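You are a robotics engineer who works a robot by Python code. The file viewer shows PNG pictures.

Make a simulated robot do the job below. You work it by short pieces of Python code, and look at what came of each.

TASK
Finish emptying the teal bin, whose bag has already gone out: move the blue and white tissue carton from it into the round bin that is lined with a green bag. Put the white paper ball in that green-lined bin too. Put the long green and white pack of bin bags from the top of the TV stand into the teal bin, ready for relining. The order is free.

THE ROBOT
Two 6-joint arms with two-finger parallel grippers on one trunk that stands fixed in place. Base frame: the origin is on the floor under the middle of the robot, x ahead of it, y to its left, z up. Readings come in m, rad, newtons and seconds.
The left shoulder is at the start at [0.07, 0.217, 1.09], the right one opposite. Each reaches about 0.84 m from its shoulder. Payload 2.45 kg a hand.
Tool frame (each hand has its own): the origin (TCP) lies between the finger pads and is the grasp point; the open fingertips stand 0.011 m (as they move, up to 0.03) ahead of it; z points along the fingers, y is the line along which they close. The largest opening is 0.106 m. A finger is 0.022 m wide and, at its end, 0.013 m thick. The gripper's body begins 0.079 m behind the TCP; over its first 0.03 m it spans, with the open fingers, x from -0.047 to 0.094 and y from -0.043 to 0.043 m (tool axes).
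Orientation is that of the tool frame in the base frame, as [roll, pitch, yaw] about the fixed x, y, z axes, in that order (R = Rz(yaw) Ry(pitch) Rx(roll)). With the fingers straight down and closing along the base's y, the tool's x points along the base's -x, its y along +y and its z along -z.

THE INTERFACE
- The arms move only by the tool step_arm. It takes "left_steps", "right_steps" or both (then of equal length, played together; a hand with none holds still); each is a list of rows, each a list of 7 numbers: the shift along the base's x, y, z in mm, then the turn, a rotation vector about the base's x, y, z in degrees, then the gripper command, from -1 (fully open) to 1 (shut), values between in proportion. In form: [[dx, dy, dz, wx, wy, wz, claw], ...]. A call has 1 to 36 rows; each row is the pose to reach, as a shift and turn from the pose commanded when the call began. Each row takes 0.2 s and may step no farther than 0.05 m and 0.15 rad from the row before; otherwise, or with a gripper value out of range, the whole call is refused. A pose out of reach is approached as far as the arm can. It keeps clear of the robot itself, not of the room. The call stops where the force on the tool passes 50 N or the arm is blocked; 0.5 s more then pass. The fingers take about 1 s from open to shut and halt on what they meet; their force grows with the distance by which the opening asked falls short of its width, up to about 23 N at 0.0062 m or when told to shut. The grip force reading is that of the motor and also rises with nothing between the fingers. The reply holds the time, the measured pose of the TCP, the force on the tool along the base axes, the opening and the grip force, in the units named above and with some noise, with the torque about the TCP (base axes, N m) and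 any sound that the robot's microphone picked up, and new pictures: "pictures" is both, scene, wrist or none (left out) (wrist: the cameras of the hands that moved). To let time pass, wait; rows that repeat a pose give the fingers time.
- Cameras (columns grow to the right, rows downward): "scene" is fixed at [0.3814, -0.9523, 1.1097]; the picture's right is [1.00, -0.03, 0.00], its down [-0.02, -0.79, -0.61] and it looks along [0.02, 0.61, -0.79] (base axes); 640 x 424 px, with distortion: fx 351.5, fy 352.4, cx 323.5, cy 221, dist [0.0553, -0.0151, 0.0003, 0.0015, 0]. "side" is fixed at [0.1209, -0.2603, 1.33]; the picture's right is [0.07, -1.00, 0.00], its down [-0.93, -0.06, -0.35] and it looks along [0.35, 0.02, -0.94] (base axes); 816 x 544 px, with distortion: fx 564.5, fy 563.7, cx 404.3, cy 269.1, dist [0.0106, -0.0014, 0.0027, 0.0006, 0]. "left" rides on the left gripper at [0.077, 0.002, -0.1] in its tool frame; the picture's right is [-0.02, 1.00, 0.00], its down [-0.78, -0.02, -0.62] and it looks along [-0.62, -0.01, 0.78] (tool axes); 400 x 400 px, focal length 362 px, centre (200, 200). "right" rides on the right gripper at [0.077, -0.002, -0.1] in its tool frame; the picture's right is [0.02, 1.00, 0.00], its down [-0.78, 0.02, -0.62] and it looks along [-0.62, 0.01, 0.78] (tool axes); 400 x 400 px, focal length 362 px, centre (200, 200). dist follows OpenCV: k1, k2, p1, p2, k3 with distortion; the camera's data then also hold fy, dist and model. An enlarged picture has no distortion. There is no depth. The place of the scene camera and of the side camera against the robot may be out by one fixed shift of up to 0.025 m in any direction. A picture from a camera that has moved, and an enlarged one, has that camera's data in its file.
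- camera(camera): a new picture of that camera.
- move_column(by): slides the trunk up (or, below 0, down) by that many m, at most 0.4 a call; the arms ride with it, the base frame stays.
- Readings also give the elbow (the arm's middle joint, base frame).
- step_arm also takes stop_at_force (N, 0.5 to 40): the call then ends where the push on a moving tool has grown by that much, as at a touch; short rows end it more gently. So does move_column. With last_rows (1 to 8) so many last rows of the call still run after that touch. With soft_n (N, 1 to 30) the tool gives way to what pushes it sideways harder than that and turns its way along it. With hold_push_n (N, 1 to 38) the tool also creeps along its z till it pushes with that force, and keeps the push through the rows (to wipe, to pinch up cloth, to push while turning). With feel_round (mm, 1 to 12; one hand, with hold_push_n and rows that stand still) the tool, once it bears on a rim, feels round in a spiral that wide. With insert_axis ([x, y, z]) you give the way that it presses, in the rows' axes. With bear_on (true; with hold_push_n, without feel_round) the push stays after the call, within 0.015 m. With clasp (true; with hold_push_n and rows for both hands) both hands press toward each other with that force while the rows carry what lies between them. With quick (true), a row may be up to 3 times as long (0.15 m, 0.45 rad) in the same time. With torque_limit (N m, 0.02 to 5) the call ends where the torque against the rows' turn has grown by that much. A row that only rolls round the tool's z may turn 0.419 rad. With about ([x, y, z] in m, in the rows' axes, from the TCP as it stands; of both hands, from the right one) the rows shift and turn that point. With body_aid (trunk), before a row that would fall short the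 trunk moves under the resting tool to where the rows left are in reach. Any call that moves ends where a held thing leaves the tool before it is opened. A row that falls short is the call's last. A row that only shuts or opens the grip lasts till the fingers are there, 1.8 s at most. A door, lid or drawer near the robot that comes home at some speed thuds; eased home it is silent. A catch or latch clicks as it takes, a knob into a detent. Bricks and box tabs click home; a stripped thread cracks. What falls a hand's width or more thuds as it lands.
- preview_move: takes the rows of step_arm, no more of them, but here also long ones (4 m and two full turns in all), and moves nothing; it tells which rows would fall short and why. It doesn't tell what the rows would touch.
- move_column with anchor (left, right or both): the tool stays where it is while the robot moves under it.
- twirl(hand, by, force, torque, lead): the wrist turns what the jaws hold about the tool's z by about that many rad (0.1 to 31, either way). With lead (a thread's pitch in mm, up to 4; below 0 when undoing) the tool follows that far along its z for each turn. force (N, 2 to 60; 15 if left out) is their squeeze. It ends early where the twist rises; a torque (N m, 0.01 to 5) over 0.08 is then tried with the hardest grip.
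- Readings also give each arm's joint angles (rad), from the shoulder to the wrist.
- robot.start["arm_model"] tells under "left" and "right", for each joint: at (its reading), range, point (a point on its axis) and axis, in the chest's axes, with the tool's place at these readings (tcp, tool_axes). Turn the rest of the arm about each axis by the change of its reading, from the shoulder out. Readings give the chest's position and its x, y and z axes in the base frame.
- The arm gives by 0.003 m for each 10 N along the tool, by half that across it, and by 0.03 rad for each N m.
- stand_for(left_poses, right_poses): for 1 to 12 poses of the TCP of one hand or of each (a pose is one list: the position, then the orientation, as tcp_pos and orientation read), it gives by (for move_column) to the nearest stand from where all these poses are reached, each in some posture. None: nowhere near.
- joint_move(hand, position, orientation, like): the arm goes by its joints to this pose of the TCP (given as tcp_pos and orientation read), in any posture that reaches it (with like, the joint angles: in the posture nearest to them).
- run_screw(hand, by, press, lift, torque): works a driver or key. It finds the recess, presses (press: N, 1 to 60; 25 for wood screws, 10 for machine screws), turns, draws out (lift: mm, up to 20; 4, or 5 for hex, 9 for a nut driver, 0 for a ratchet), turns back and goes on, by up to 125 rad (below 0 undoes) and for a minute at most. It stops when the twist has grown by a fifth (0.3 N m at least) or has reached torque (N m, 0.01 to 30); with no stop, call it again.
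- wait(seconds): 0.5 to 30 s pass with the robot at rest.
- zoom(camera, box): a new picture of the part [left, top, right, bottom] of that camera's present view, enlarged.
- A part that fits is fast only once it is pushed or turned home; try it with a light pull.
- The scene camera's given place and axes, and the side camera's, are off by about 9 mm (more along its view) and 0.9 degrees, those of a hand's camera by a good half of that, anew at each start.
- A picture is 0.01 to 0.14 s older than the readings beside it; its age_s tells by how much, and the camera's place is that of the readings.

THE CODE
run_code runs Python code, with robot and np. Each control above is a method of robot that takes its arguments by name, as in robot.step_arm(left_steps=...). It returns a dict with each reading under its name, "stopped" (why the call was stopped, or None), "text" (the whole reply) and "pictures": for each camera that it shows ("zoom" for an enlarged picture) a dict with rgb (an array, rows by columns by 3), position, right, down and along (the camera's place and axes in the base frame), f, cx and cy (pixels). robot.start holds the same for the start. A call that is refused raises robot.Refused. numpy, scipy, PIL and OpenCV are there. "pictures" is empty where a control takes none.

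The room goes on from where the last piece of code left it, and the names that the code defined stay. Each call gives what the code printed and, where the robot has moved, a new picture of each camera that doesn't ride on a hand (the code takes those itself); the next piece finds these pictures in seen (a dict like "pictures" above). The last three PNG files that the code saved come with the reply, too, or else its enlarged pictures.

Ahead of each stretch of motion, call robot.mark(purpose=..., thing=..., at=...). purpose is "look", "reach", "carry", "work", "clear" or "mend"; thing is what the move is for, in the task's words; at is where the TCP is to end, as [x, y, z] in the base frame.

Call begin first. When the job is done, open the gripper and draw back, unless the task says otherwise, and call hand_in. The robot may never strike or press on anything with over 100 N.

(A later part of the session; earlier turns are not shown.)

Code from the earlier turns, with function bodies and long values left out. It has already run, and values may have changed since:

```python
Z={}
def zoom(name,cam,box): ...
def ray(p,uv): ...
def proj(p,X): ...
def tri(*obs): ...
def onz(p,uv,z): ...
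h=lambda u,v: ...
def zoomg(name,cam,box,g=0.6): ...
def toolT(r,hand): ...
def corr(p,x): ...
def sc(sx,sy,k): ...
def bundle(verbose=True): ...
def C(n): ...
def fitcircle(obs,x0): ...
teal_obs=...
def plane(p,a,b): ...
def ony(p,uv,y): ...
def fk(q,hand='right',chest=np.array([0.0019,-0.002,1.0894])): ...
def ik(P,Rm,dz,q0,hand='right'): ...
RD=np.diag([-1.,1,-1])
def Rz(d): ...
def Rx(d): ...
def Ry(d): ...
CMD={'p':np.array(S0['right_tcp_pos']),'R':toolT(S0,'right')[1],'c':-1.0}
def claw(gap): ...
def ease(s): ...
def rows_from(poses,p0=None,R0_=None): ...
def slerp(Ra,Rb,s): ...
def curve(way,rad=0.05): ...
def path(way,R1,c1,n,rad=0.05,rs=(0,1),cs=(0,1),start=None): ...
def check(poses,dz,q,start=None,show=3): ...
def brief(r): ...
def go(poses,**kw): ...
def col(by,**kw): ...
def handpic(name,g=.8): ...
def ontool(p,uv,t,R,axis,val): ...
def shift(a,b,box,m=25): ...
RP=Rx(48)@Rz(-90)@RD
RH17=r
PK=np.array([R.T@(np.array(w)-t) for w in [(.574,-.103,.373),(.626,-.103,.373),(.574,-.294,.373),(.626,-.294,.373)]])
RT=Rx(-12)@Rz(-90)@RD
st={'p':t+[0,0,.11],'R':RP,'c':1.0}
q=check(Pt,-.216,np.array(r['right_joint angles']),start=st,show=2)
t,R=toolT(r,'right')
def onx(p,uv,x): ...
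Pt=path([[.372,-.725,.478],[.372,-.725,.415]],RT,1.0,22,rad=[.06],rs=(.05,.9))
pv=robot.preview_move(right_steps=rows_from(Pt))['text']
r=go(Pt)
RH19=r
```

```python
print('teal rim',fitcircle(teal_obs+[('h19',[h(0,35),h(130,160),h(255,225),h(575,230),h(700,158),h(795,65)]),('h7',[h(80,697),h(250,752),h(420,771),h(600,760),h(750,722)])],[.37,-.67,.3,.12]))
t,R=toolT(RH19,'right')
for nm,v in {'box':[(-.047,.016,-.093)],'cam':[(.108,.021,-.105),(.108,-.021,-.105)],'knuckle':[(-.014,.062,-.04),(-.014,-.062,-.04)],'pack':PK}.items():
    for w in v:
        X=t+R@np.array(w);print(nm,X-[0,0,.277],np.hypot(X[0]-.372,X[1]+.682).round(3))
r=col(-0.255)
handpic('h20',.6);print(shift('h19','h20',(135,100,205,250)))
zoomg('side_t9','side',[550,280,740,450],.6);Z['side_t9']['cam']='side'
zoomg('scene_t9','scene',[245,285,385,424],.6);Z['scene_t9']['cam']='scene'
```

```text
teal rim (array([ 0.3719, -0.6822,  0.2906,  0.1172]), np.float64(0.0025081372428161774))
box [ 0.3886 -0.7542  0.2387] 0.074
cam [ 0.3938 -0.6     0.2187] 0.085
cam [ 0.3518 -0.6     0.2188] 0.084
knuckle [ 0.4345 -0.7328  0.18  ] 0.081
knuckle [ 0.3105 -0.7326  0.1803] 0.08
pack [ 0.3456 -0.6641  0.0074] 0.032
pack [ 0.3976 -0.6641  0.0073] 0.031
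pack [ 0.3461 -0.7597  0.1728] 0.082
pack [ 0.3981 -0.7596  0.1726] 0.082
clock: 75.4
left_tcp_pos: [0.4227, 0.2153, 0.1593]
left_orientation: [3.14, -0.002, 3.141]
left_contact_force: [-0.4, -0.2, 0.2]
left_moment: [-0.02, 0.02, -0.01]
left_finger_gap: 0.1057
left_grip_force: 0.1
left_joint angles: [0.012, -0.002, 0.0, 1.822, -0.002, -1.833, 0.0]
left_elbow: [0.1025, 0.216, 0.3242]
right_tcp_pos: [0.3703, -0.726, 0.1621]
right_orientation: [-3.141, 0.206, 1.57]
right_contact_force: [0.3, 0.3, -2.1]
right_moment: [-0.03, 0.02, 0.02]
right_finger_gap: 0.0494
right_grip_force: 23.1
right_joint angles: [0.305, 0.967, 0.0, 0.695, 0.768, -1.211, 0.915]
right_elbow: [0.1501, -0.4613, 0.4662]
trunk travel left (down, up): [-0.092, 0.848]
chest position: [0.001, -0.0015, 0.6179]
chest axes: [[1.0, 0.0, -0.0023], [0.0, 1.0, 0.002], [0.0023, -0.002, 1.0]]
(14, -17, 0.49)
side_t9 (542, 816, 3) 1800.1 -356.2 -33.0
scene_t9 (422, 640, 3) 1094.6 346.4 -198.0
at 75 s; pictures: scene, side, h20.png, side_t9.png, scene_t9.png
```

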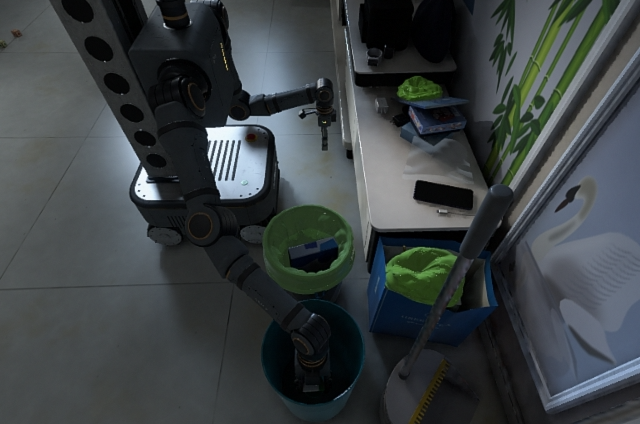

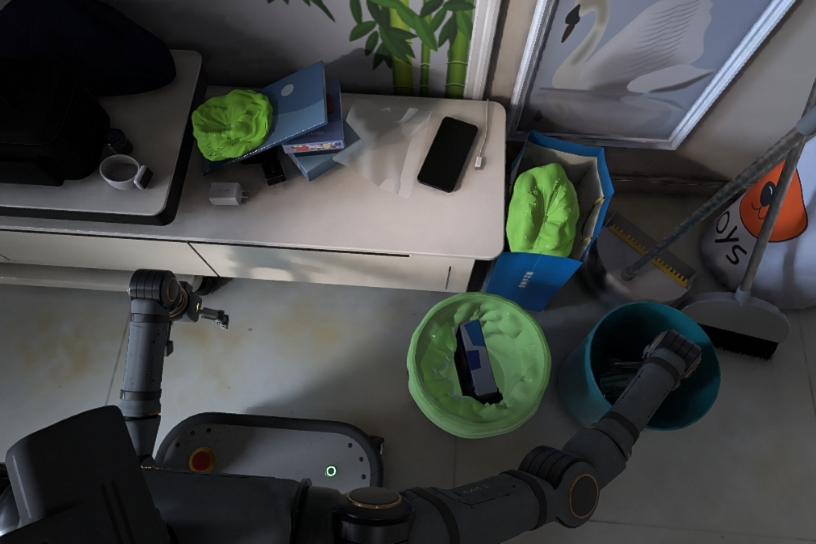

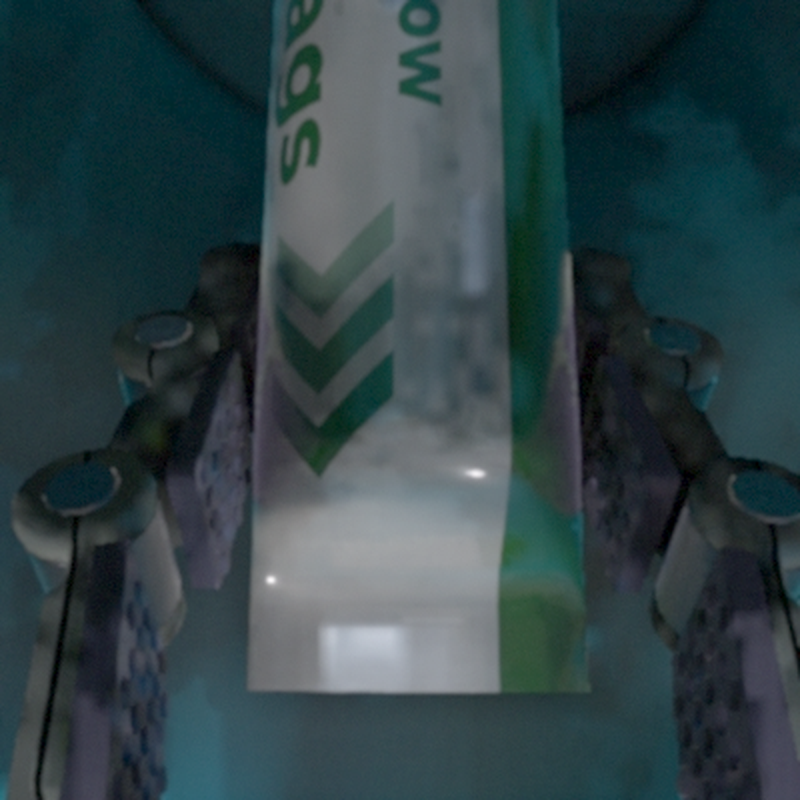

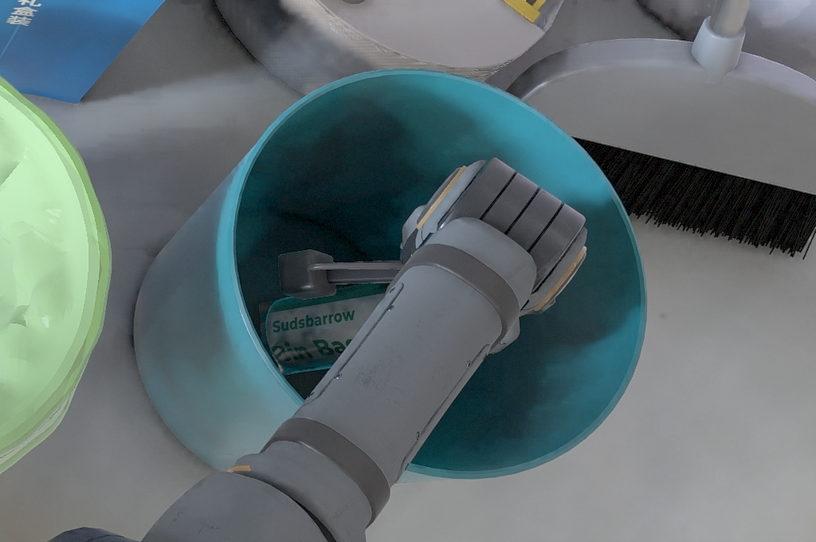

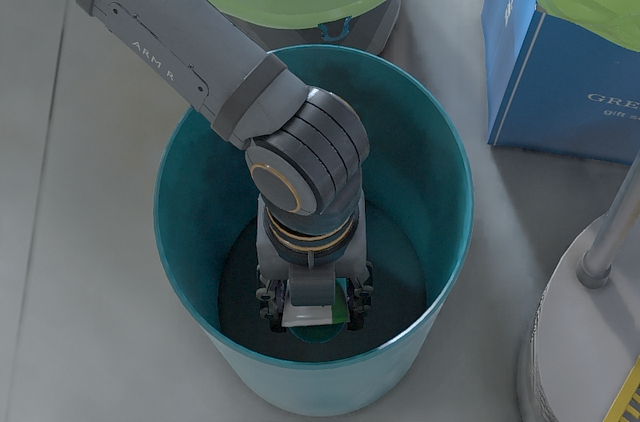

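```python
CMD['p']=toolT(r,'right')[0];p=CMD['p'].copy()
dzs=np.cumsum([.004]*2+[.003]*2+[.002]*10)
P=[(p+[0,-.004*min(1,d/.012),-d],RT,1.0) for d in dzs]
q=check(P,-.4715,np.array(r['right_joint angles']),show=4)
pv=robot.preview_move(right_steps=rows_from(P))['text'];print(pv)
assert 'every row is in reach' in pv
r=go(P,stop_at_force=2.0)
handpic('h21',.6)
zoomg('side_t10','side',[550,280,740,450],.6);Z['side_t10']['cam']='side'
zoomg('scene_t10','scene',[245,285,385,424],.6);Z['scene_t10']['cam']='scene'
```

```text
0 [ 0.37  -0.727  0.158] [ 0.34  0.95  0.    0.64  0.74 -1.19  0.89] err 0.0000 marg 0.61 [ 0.16 -0.46  0.47]
4 [ 0.37  -0.73   0.146] [ 0.42  0.91  0.    0.53  0.69 -1.15  0.84] err 0.0000 marg 0.49 [ 0.17 -0.45  0.47]
8 [ 0.37  -0.73   0.138] [ 0.47  0.89  0.    0.46  0.66 -1.12  0.81] err 0.0000 marg 0.42 [ 0.18 -0.45  0.47]
12 [ 0.37 -0.73  0.13] [ 0.55  0.87  0.    0.35  0.62 -1.07  0.76] err 0.0000 marg 0.31 [ 0.2  -0.44  0.47]
13 [ 0.37  -0.73   0.128] [ 0.58  0.87  0.    0.31  0.6  -1.05  0.75] err 0.0000 marg 0.27 [ 0.2  -0.44  0.47]
max step 0.004216370213557866 1.5910895343789873e-17
every row is in reach
clock: 78.5
left_tcp_pos: [0.4233, 0.215, 0.1576]
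left_orientation: [3.14, -0.002, 3.141]
left_contact_force: [-0.6, 0.8, -0.1]
left_moment: [-0.02, 0.02, -0.03]
left_finger_gap: 0.1057
left_grip_force: 0.1
left_joint angles: [0.012, -0.002, 0.0, 1.819, -0.002, -1.831, 0.0]
left_elbow: [0.1025, 0.216, 0.3242]
right_tcp_pos: [0.3707, -0.729, 0.1347]
right_orientation: [-3.139, 0.206, 1.57]
right_contact_force: [0.2, 0.5, -2.2]
right_moment: [-0.04, -0.03, -0.01]
right_finger_gap: 0.0494
right_grip_force: 23.5
right_joint angles: [0.476, 0.894, 0.0, 0.45, 0.656, -1.115, 0.803]
right_elbow: [0.1797, -0.4466, 0.4683]
right joints allow a turn about the tool's z of: [2.094, -3.665]
trunk travel left (down, up): [-0.092, 0.848]
chest position: [0.0011, -0.0015, 0.6179]
chest axes: [[1.0, 0.0, -0.0024], [0.0, 1.0, 0.002], [0.0024, -0.002, 1.0]]
stopped in row 13 (right hand): the force on the tool changed by as much as was asked; the commanded pose now lies on the row's line, as far along as the tool got
side_t10 (542, 816, 3) 1800.1 -356.2 -33.0
scene_t10 (422, 640, 3) 1094.6 346.4 -198.0
at 79 s; pictures: scene, side, h21.png, side_t10.png, scene_t10.png
```

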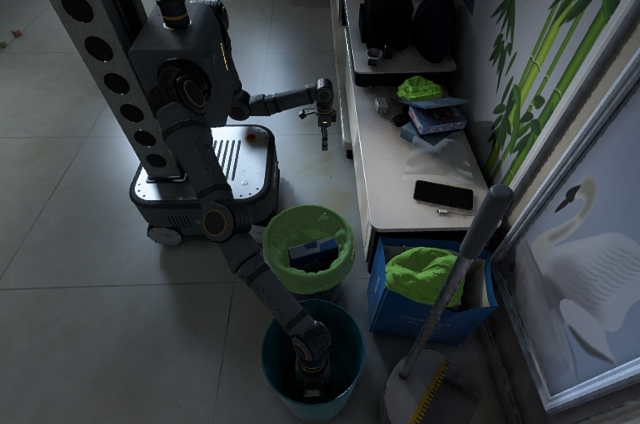

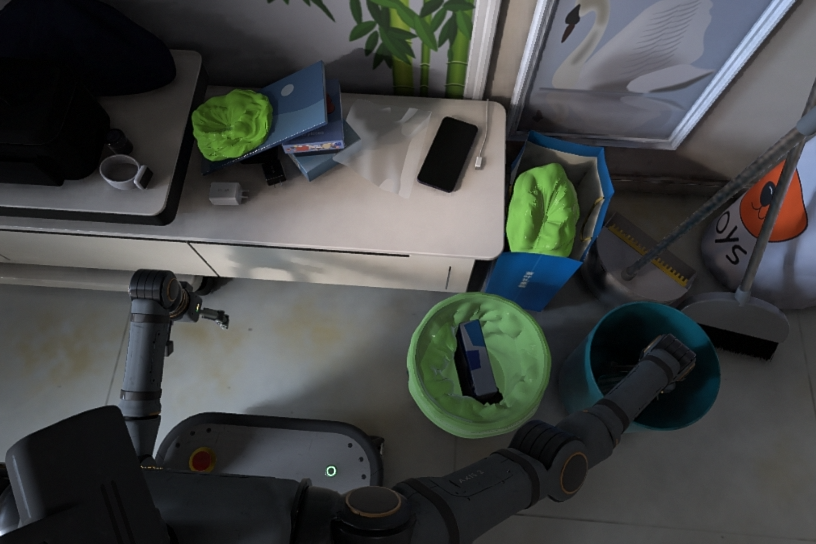

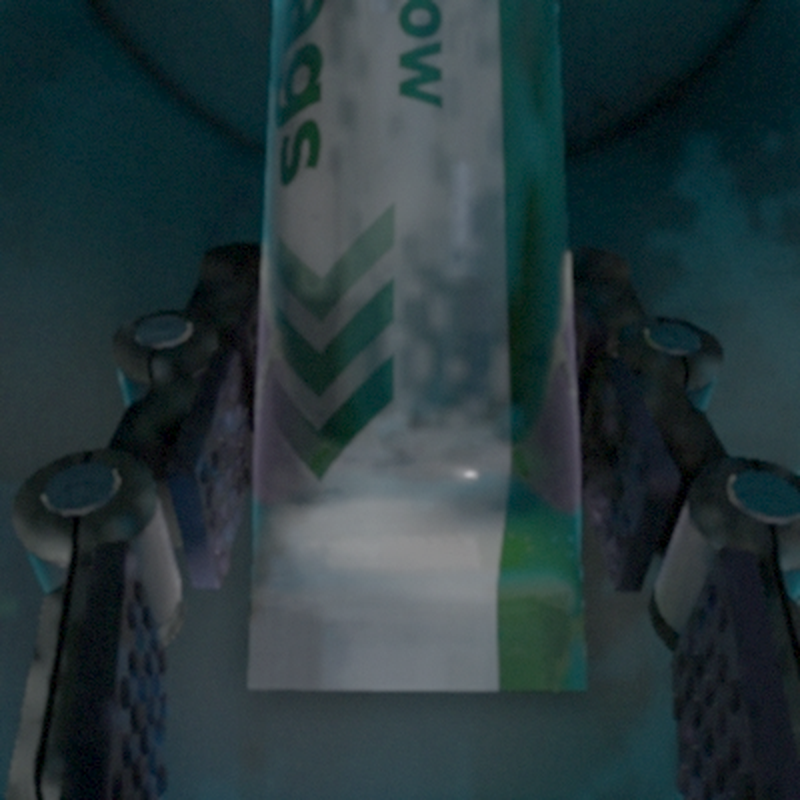

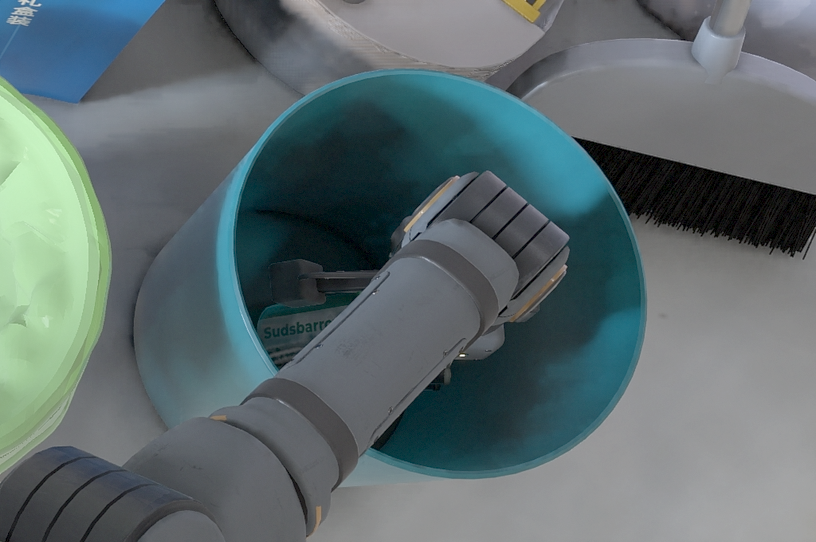

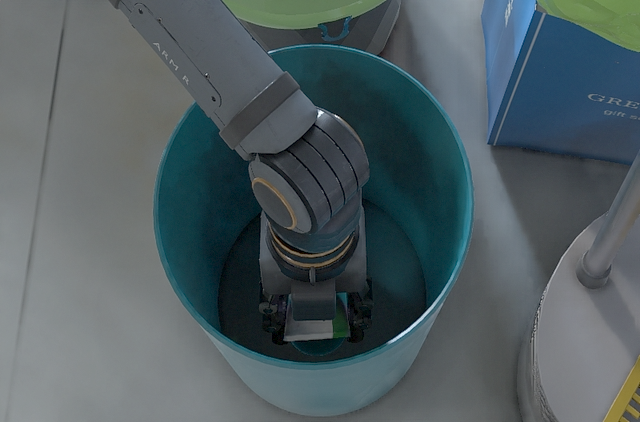

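```python
CMD['R']=RT;CMD['c']=1.0;p=CMD['p'].copy()
robot.mark(purpose='clear',thing='long green and white pack of bin bags',at=[.371,-.724,.465])
r=go([(p,RT,claw(.072))])
handpic('h22',.6)
zoomg('scene_t11','scene',[245,285,385,424],.6);Z['scene_t11']['cam']='scene'
```

```text
clock: 79.3
left_tcp_pos: [0.4233, 0.2151, 0.1576]
left_orientation: [3.14, -0.002, 3.141]
left_contact_force: [-0.2, -0.3, -0.3]
left_mean force: [-0.13, -0.05, 0.05]
left_moment: [0.01, 0.03, 0.01]
left_finger_gap: 0.1057
left_grip_force: 0.0
left_joint angles: [0.012, -0.002, 0.0, 1.819, -0.002, -1.831, -0.002]
left_elbow: [0.1025, 0.216, 0.3242]
right_tcp_pos: [0.3713, -0.7295, 0.1351]
right_orientation: [-3.139, 0.206, 1.57]
right_contact_force: [0.0, 0.7, 0.3]
right_mean force: [-0.03, -0.11, -1.18]
right_moment: [-0.01, -0.01, -0.04]
right_finger_gap: 0.0716
right_grip_force: 0.0
right_joint angles: [0.503, 0.888, 0.0, 0.422, 0.642, -1.108, 0.789]
right_elbow: [0.1845, -0.4488, 0.4689]
right joints allow a turn about the tool's z of: [2.094, -3.665]
trunk travel left (down, up): [-0.092, 0.848]
chest position: [0.001, -0.0013, 0.618]
chest axes: [[1.0, 0.0, -0.0022], [0.0, 1.0, 0.0016], [0.0022, -0.0016, 1.0]]
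scene_t11 (422, 640, 3) 1094.6 346.4 -198.0
at 79 s; pictures: scene, side, h22.png, scene_t11.png
```

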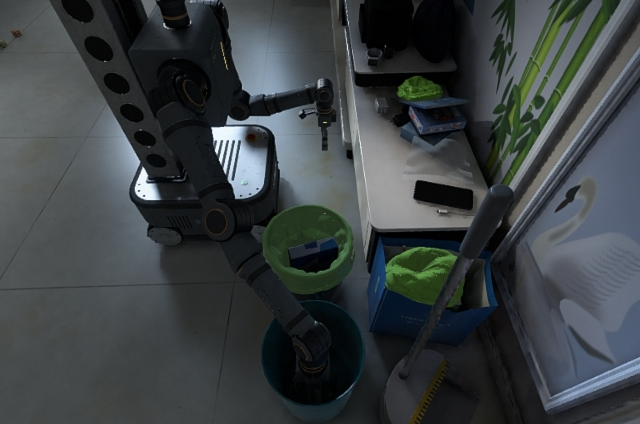

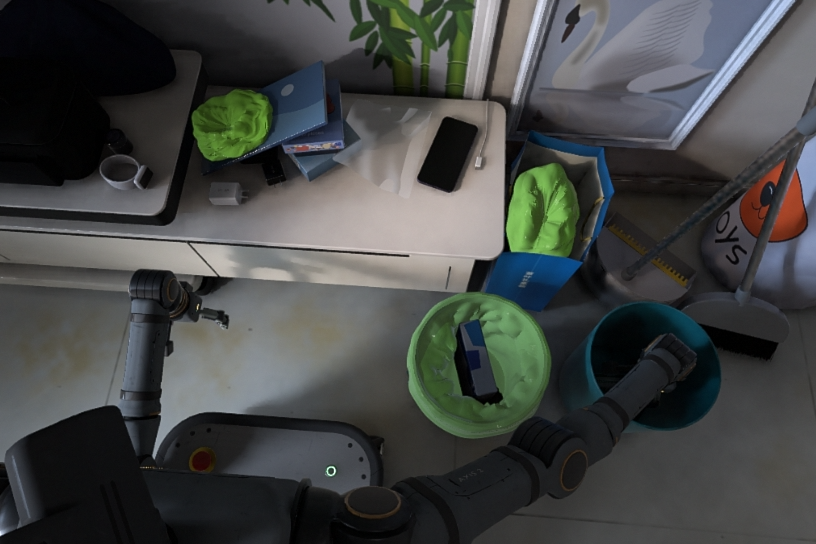

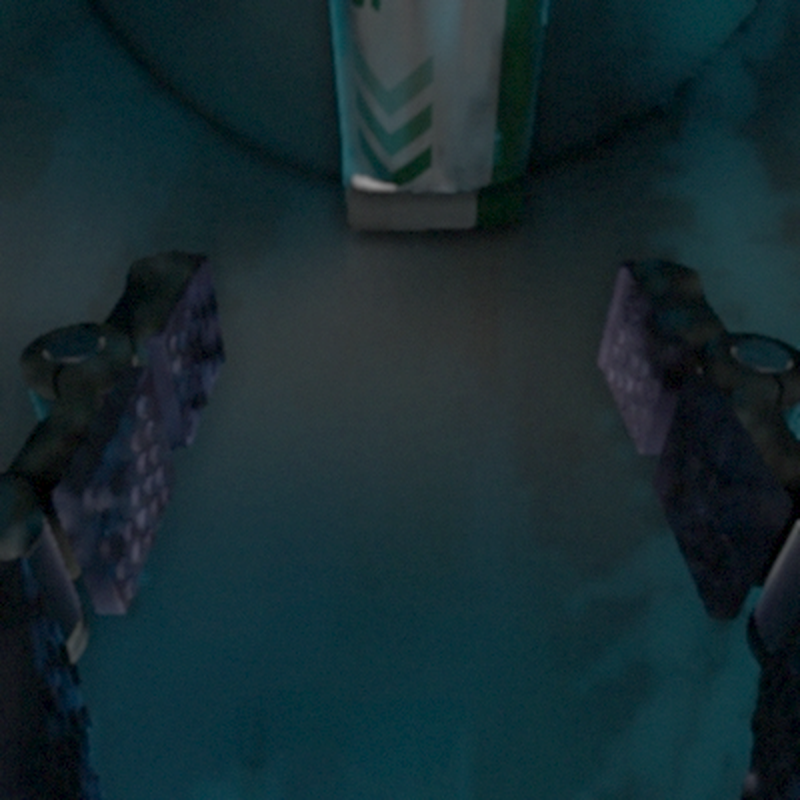

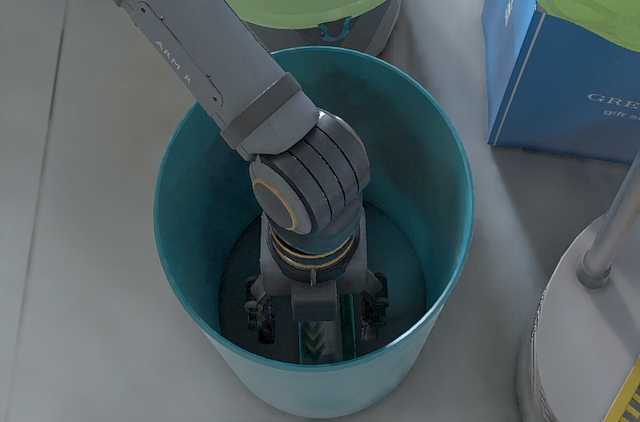

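```python
P=path([p+[.001,.005,.11]],RT,-1.0,7,cs=(.5,1))
pv=robot.preview_move(right_steps=rows_from(P))['text'];print(pv)
assert 'every row is in reach' in pv
r=go(P)
assert r['stopped'] is None
r=col(0.26)
handpic('h23',.55)
zoomg('side_end','side',[395,270,735,460],.55);Z['side_end']['cam']='side'
zoomg('scene_end','scene',[225,190,425,424],.55);Z['scene_end']['cam']='scene'
```

```text
every row is in reach
clock: 81.3
left_tcp_pos: [0.4233, 0.215, 0.1576]
left_orientation: [3.14, -0.002, 3.141]
left_contact_force: [0.2, 0.2, -1.1]
left_moment: [0.0, -0.02, 0.01]
left_finger_gap: 0.1057
left_grip_force: 0.1
left_joint angles: [0.012, -0.002, 0.0, 1.819, -0.002, -1.831, 0.0]
left_elbow: [0.1025, 0.216, 0.3242]
right_tcp_pos: [0.3716, -0.7237, 0.243]
right_orientation: [-3.14, 0.205, 1.572]
right_contact_force: [-0.1, -0.2, 0.2]
right_moment: [-0.03, 0.01, 0.06]
right_finger_gap: 0.1054
right_grip_force: 0.1
right_joint angles: [0.129, 1.166, 0.0, 0.97, 0.983, -1.351, 1.051]
right_elbow: [0.1134, -0.4887, 0.5075]
right joints allow a turn about the tool's z of: [1.92, -4.014]
trunk travel left (down, up): [-0.092, 0.848]
chest position: [0.0009, -0.0013, 0.618]
chest axes: [[1.0, 0.0, -0.002], [0.0, 1.0, 0.0017], [0.002, -0.0017, 1.0]]
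clock: 85.0
left_tcp_pos: [0.4235, 0.216, 0.4177]
left_orientation: [3.14, -0.002, 3.141]
left_contact_force: [-0.2, 0.2, 1.4]
left_moment: [0.0, -0.01, -0.02]
left_finger_gap: 0.1057
left_grip_force: 0.0
left_joint angles: [0.01, -0.002, 0.0, 1.82, -0.002, -1.831, 0.0]
left_elbow: [0.1034, 0.2174, 0.5811]
right_tcp_pos: [0.3718, -0.7241, 0.5034]
right_orientation: [-3.14, 0.205, 1.572]
right_contact_force: [-0.3, 0.6, 0.0]
right_moment: [0.0, -0.02, -0.01]
right_finger_gap: 0.1054
right_grip_force: 0.1
right_joint angles: [0.117, 1.171, 0.0, 0.977, 0.993, -1.347, 1.056]
right_elbow: [0.1142, -0.4905, 0.7726]
trunk travel left (down, up): [-0.352, 0.588]
chest position: [0.0023, -0.0011, 0.8782]
chest axes: [[1.0, 0.0, -0.002], [0.0, 1.0, 0.0017], [0.002, -0.0017, 1.0]]
side_end (542, 816, 3) 1360.5 22.4 40.9
scene_end (422, 640, 3) 645.5 317.4 56.6
at 85 s; pictures: scene, side, h23.png, side_end.png, scene_end.png
```

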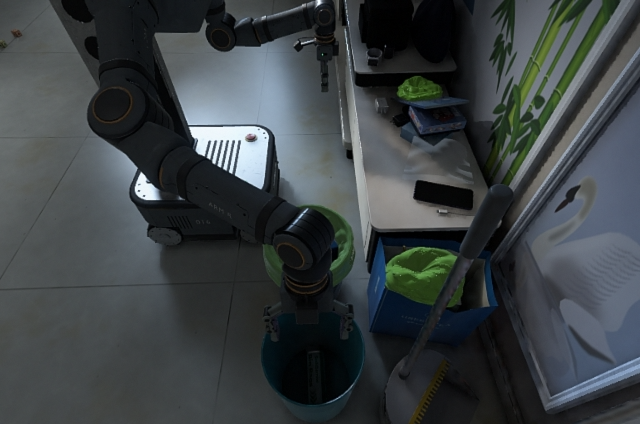

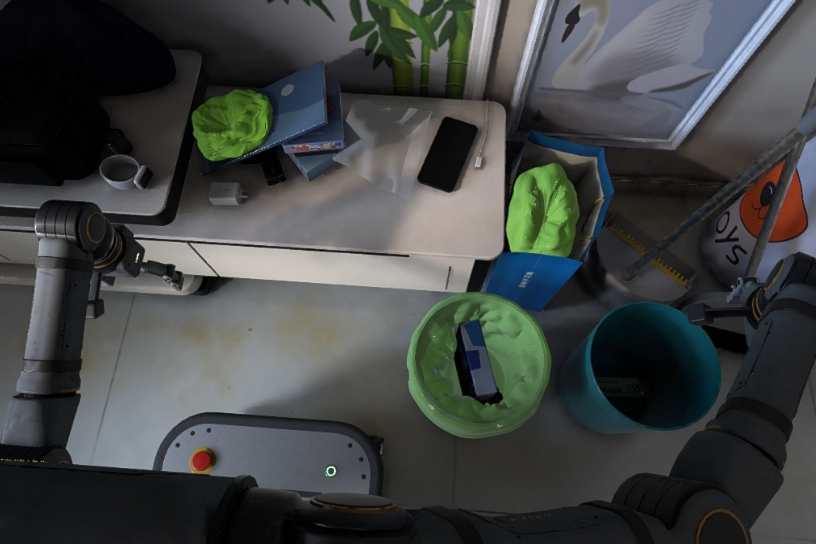

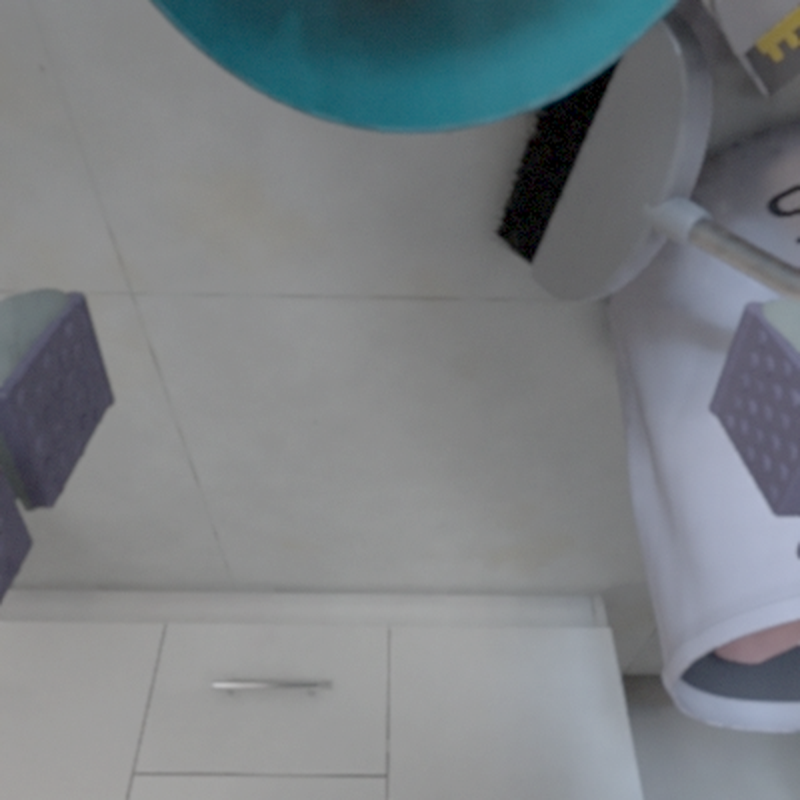

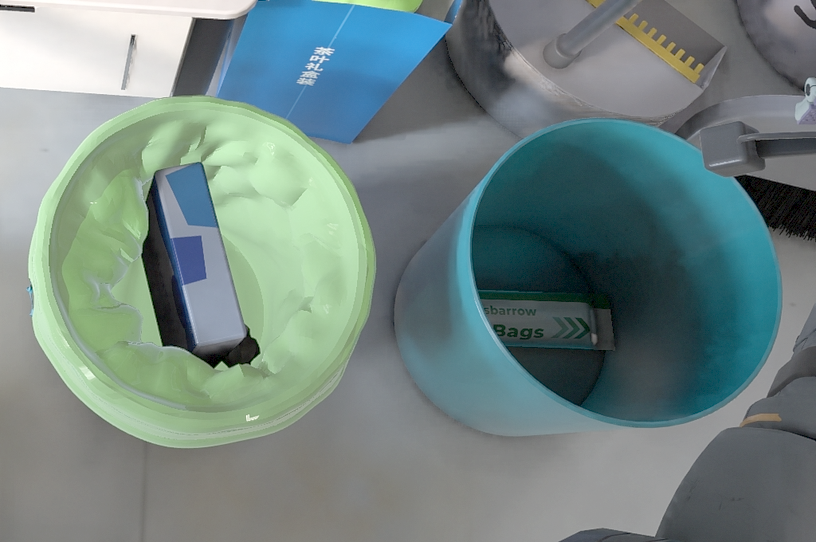

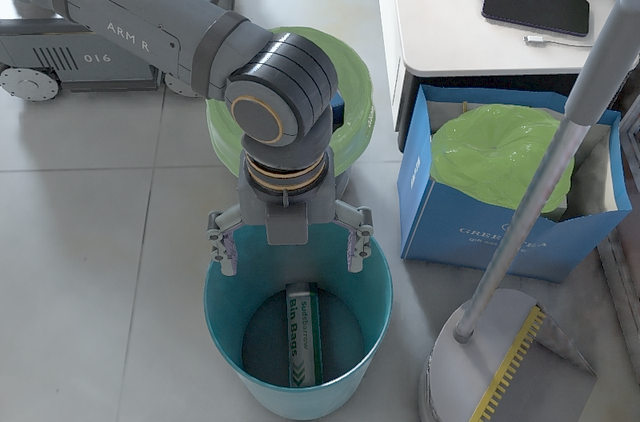

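```python
Z['SDe']=seen['side']
for nm,box in {'phone':(415,112,490,195),'charger':(205,178,252,210),'books':(270,60,350,180),'green heap':(190,88,275,162),'watch':(98,152,155,192),'blue bag':(500,135,612,300),'dustpan':(600,220,695,295),'green bin':(405,300,450,430),'teal bin':(558,330,610,430)}.items():
    print(nm,shift('SD','SDe',box,12))
```

```text
phone (0, 0, 0.91)
charger (0, 0, 0.99)
books (0, 0, 0.98)
green heap (0, 0, 1.0)
watch (0, 0, 1.0)
blue bag (0, 0, 0.97)
dustpan (0, 0, 0.94)
green bin (0, 0, 0.97)
teal bin (1, 0, 0.93)
at 85 s; pictures: none, as the robot has not moved
```

Request:
hand_in()

```text
Handed in.
```

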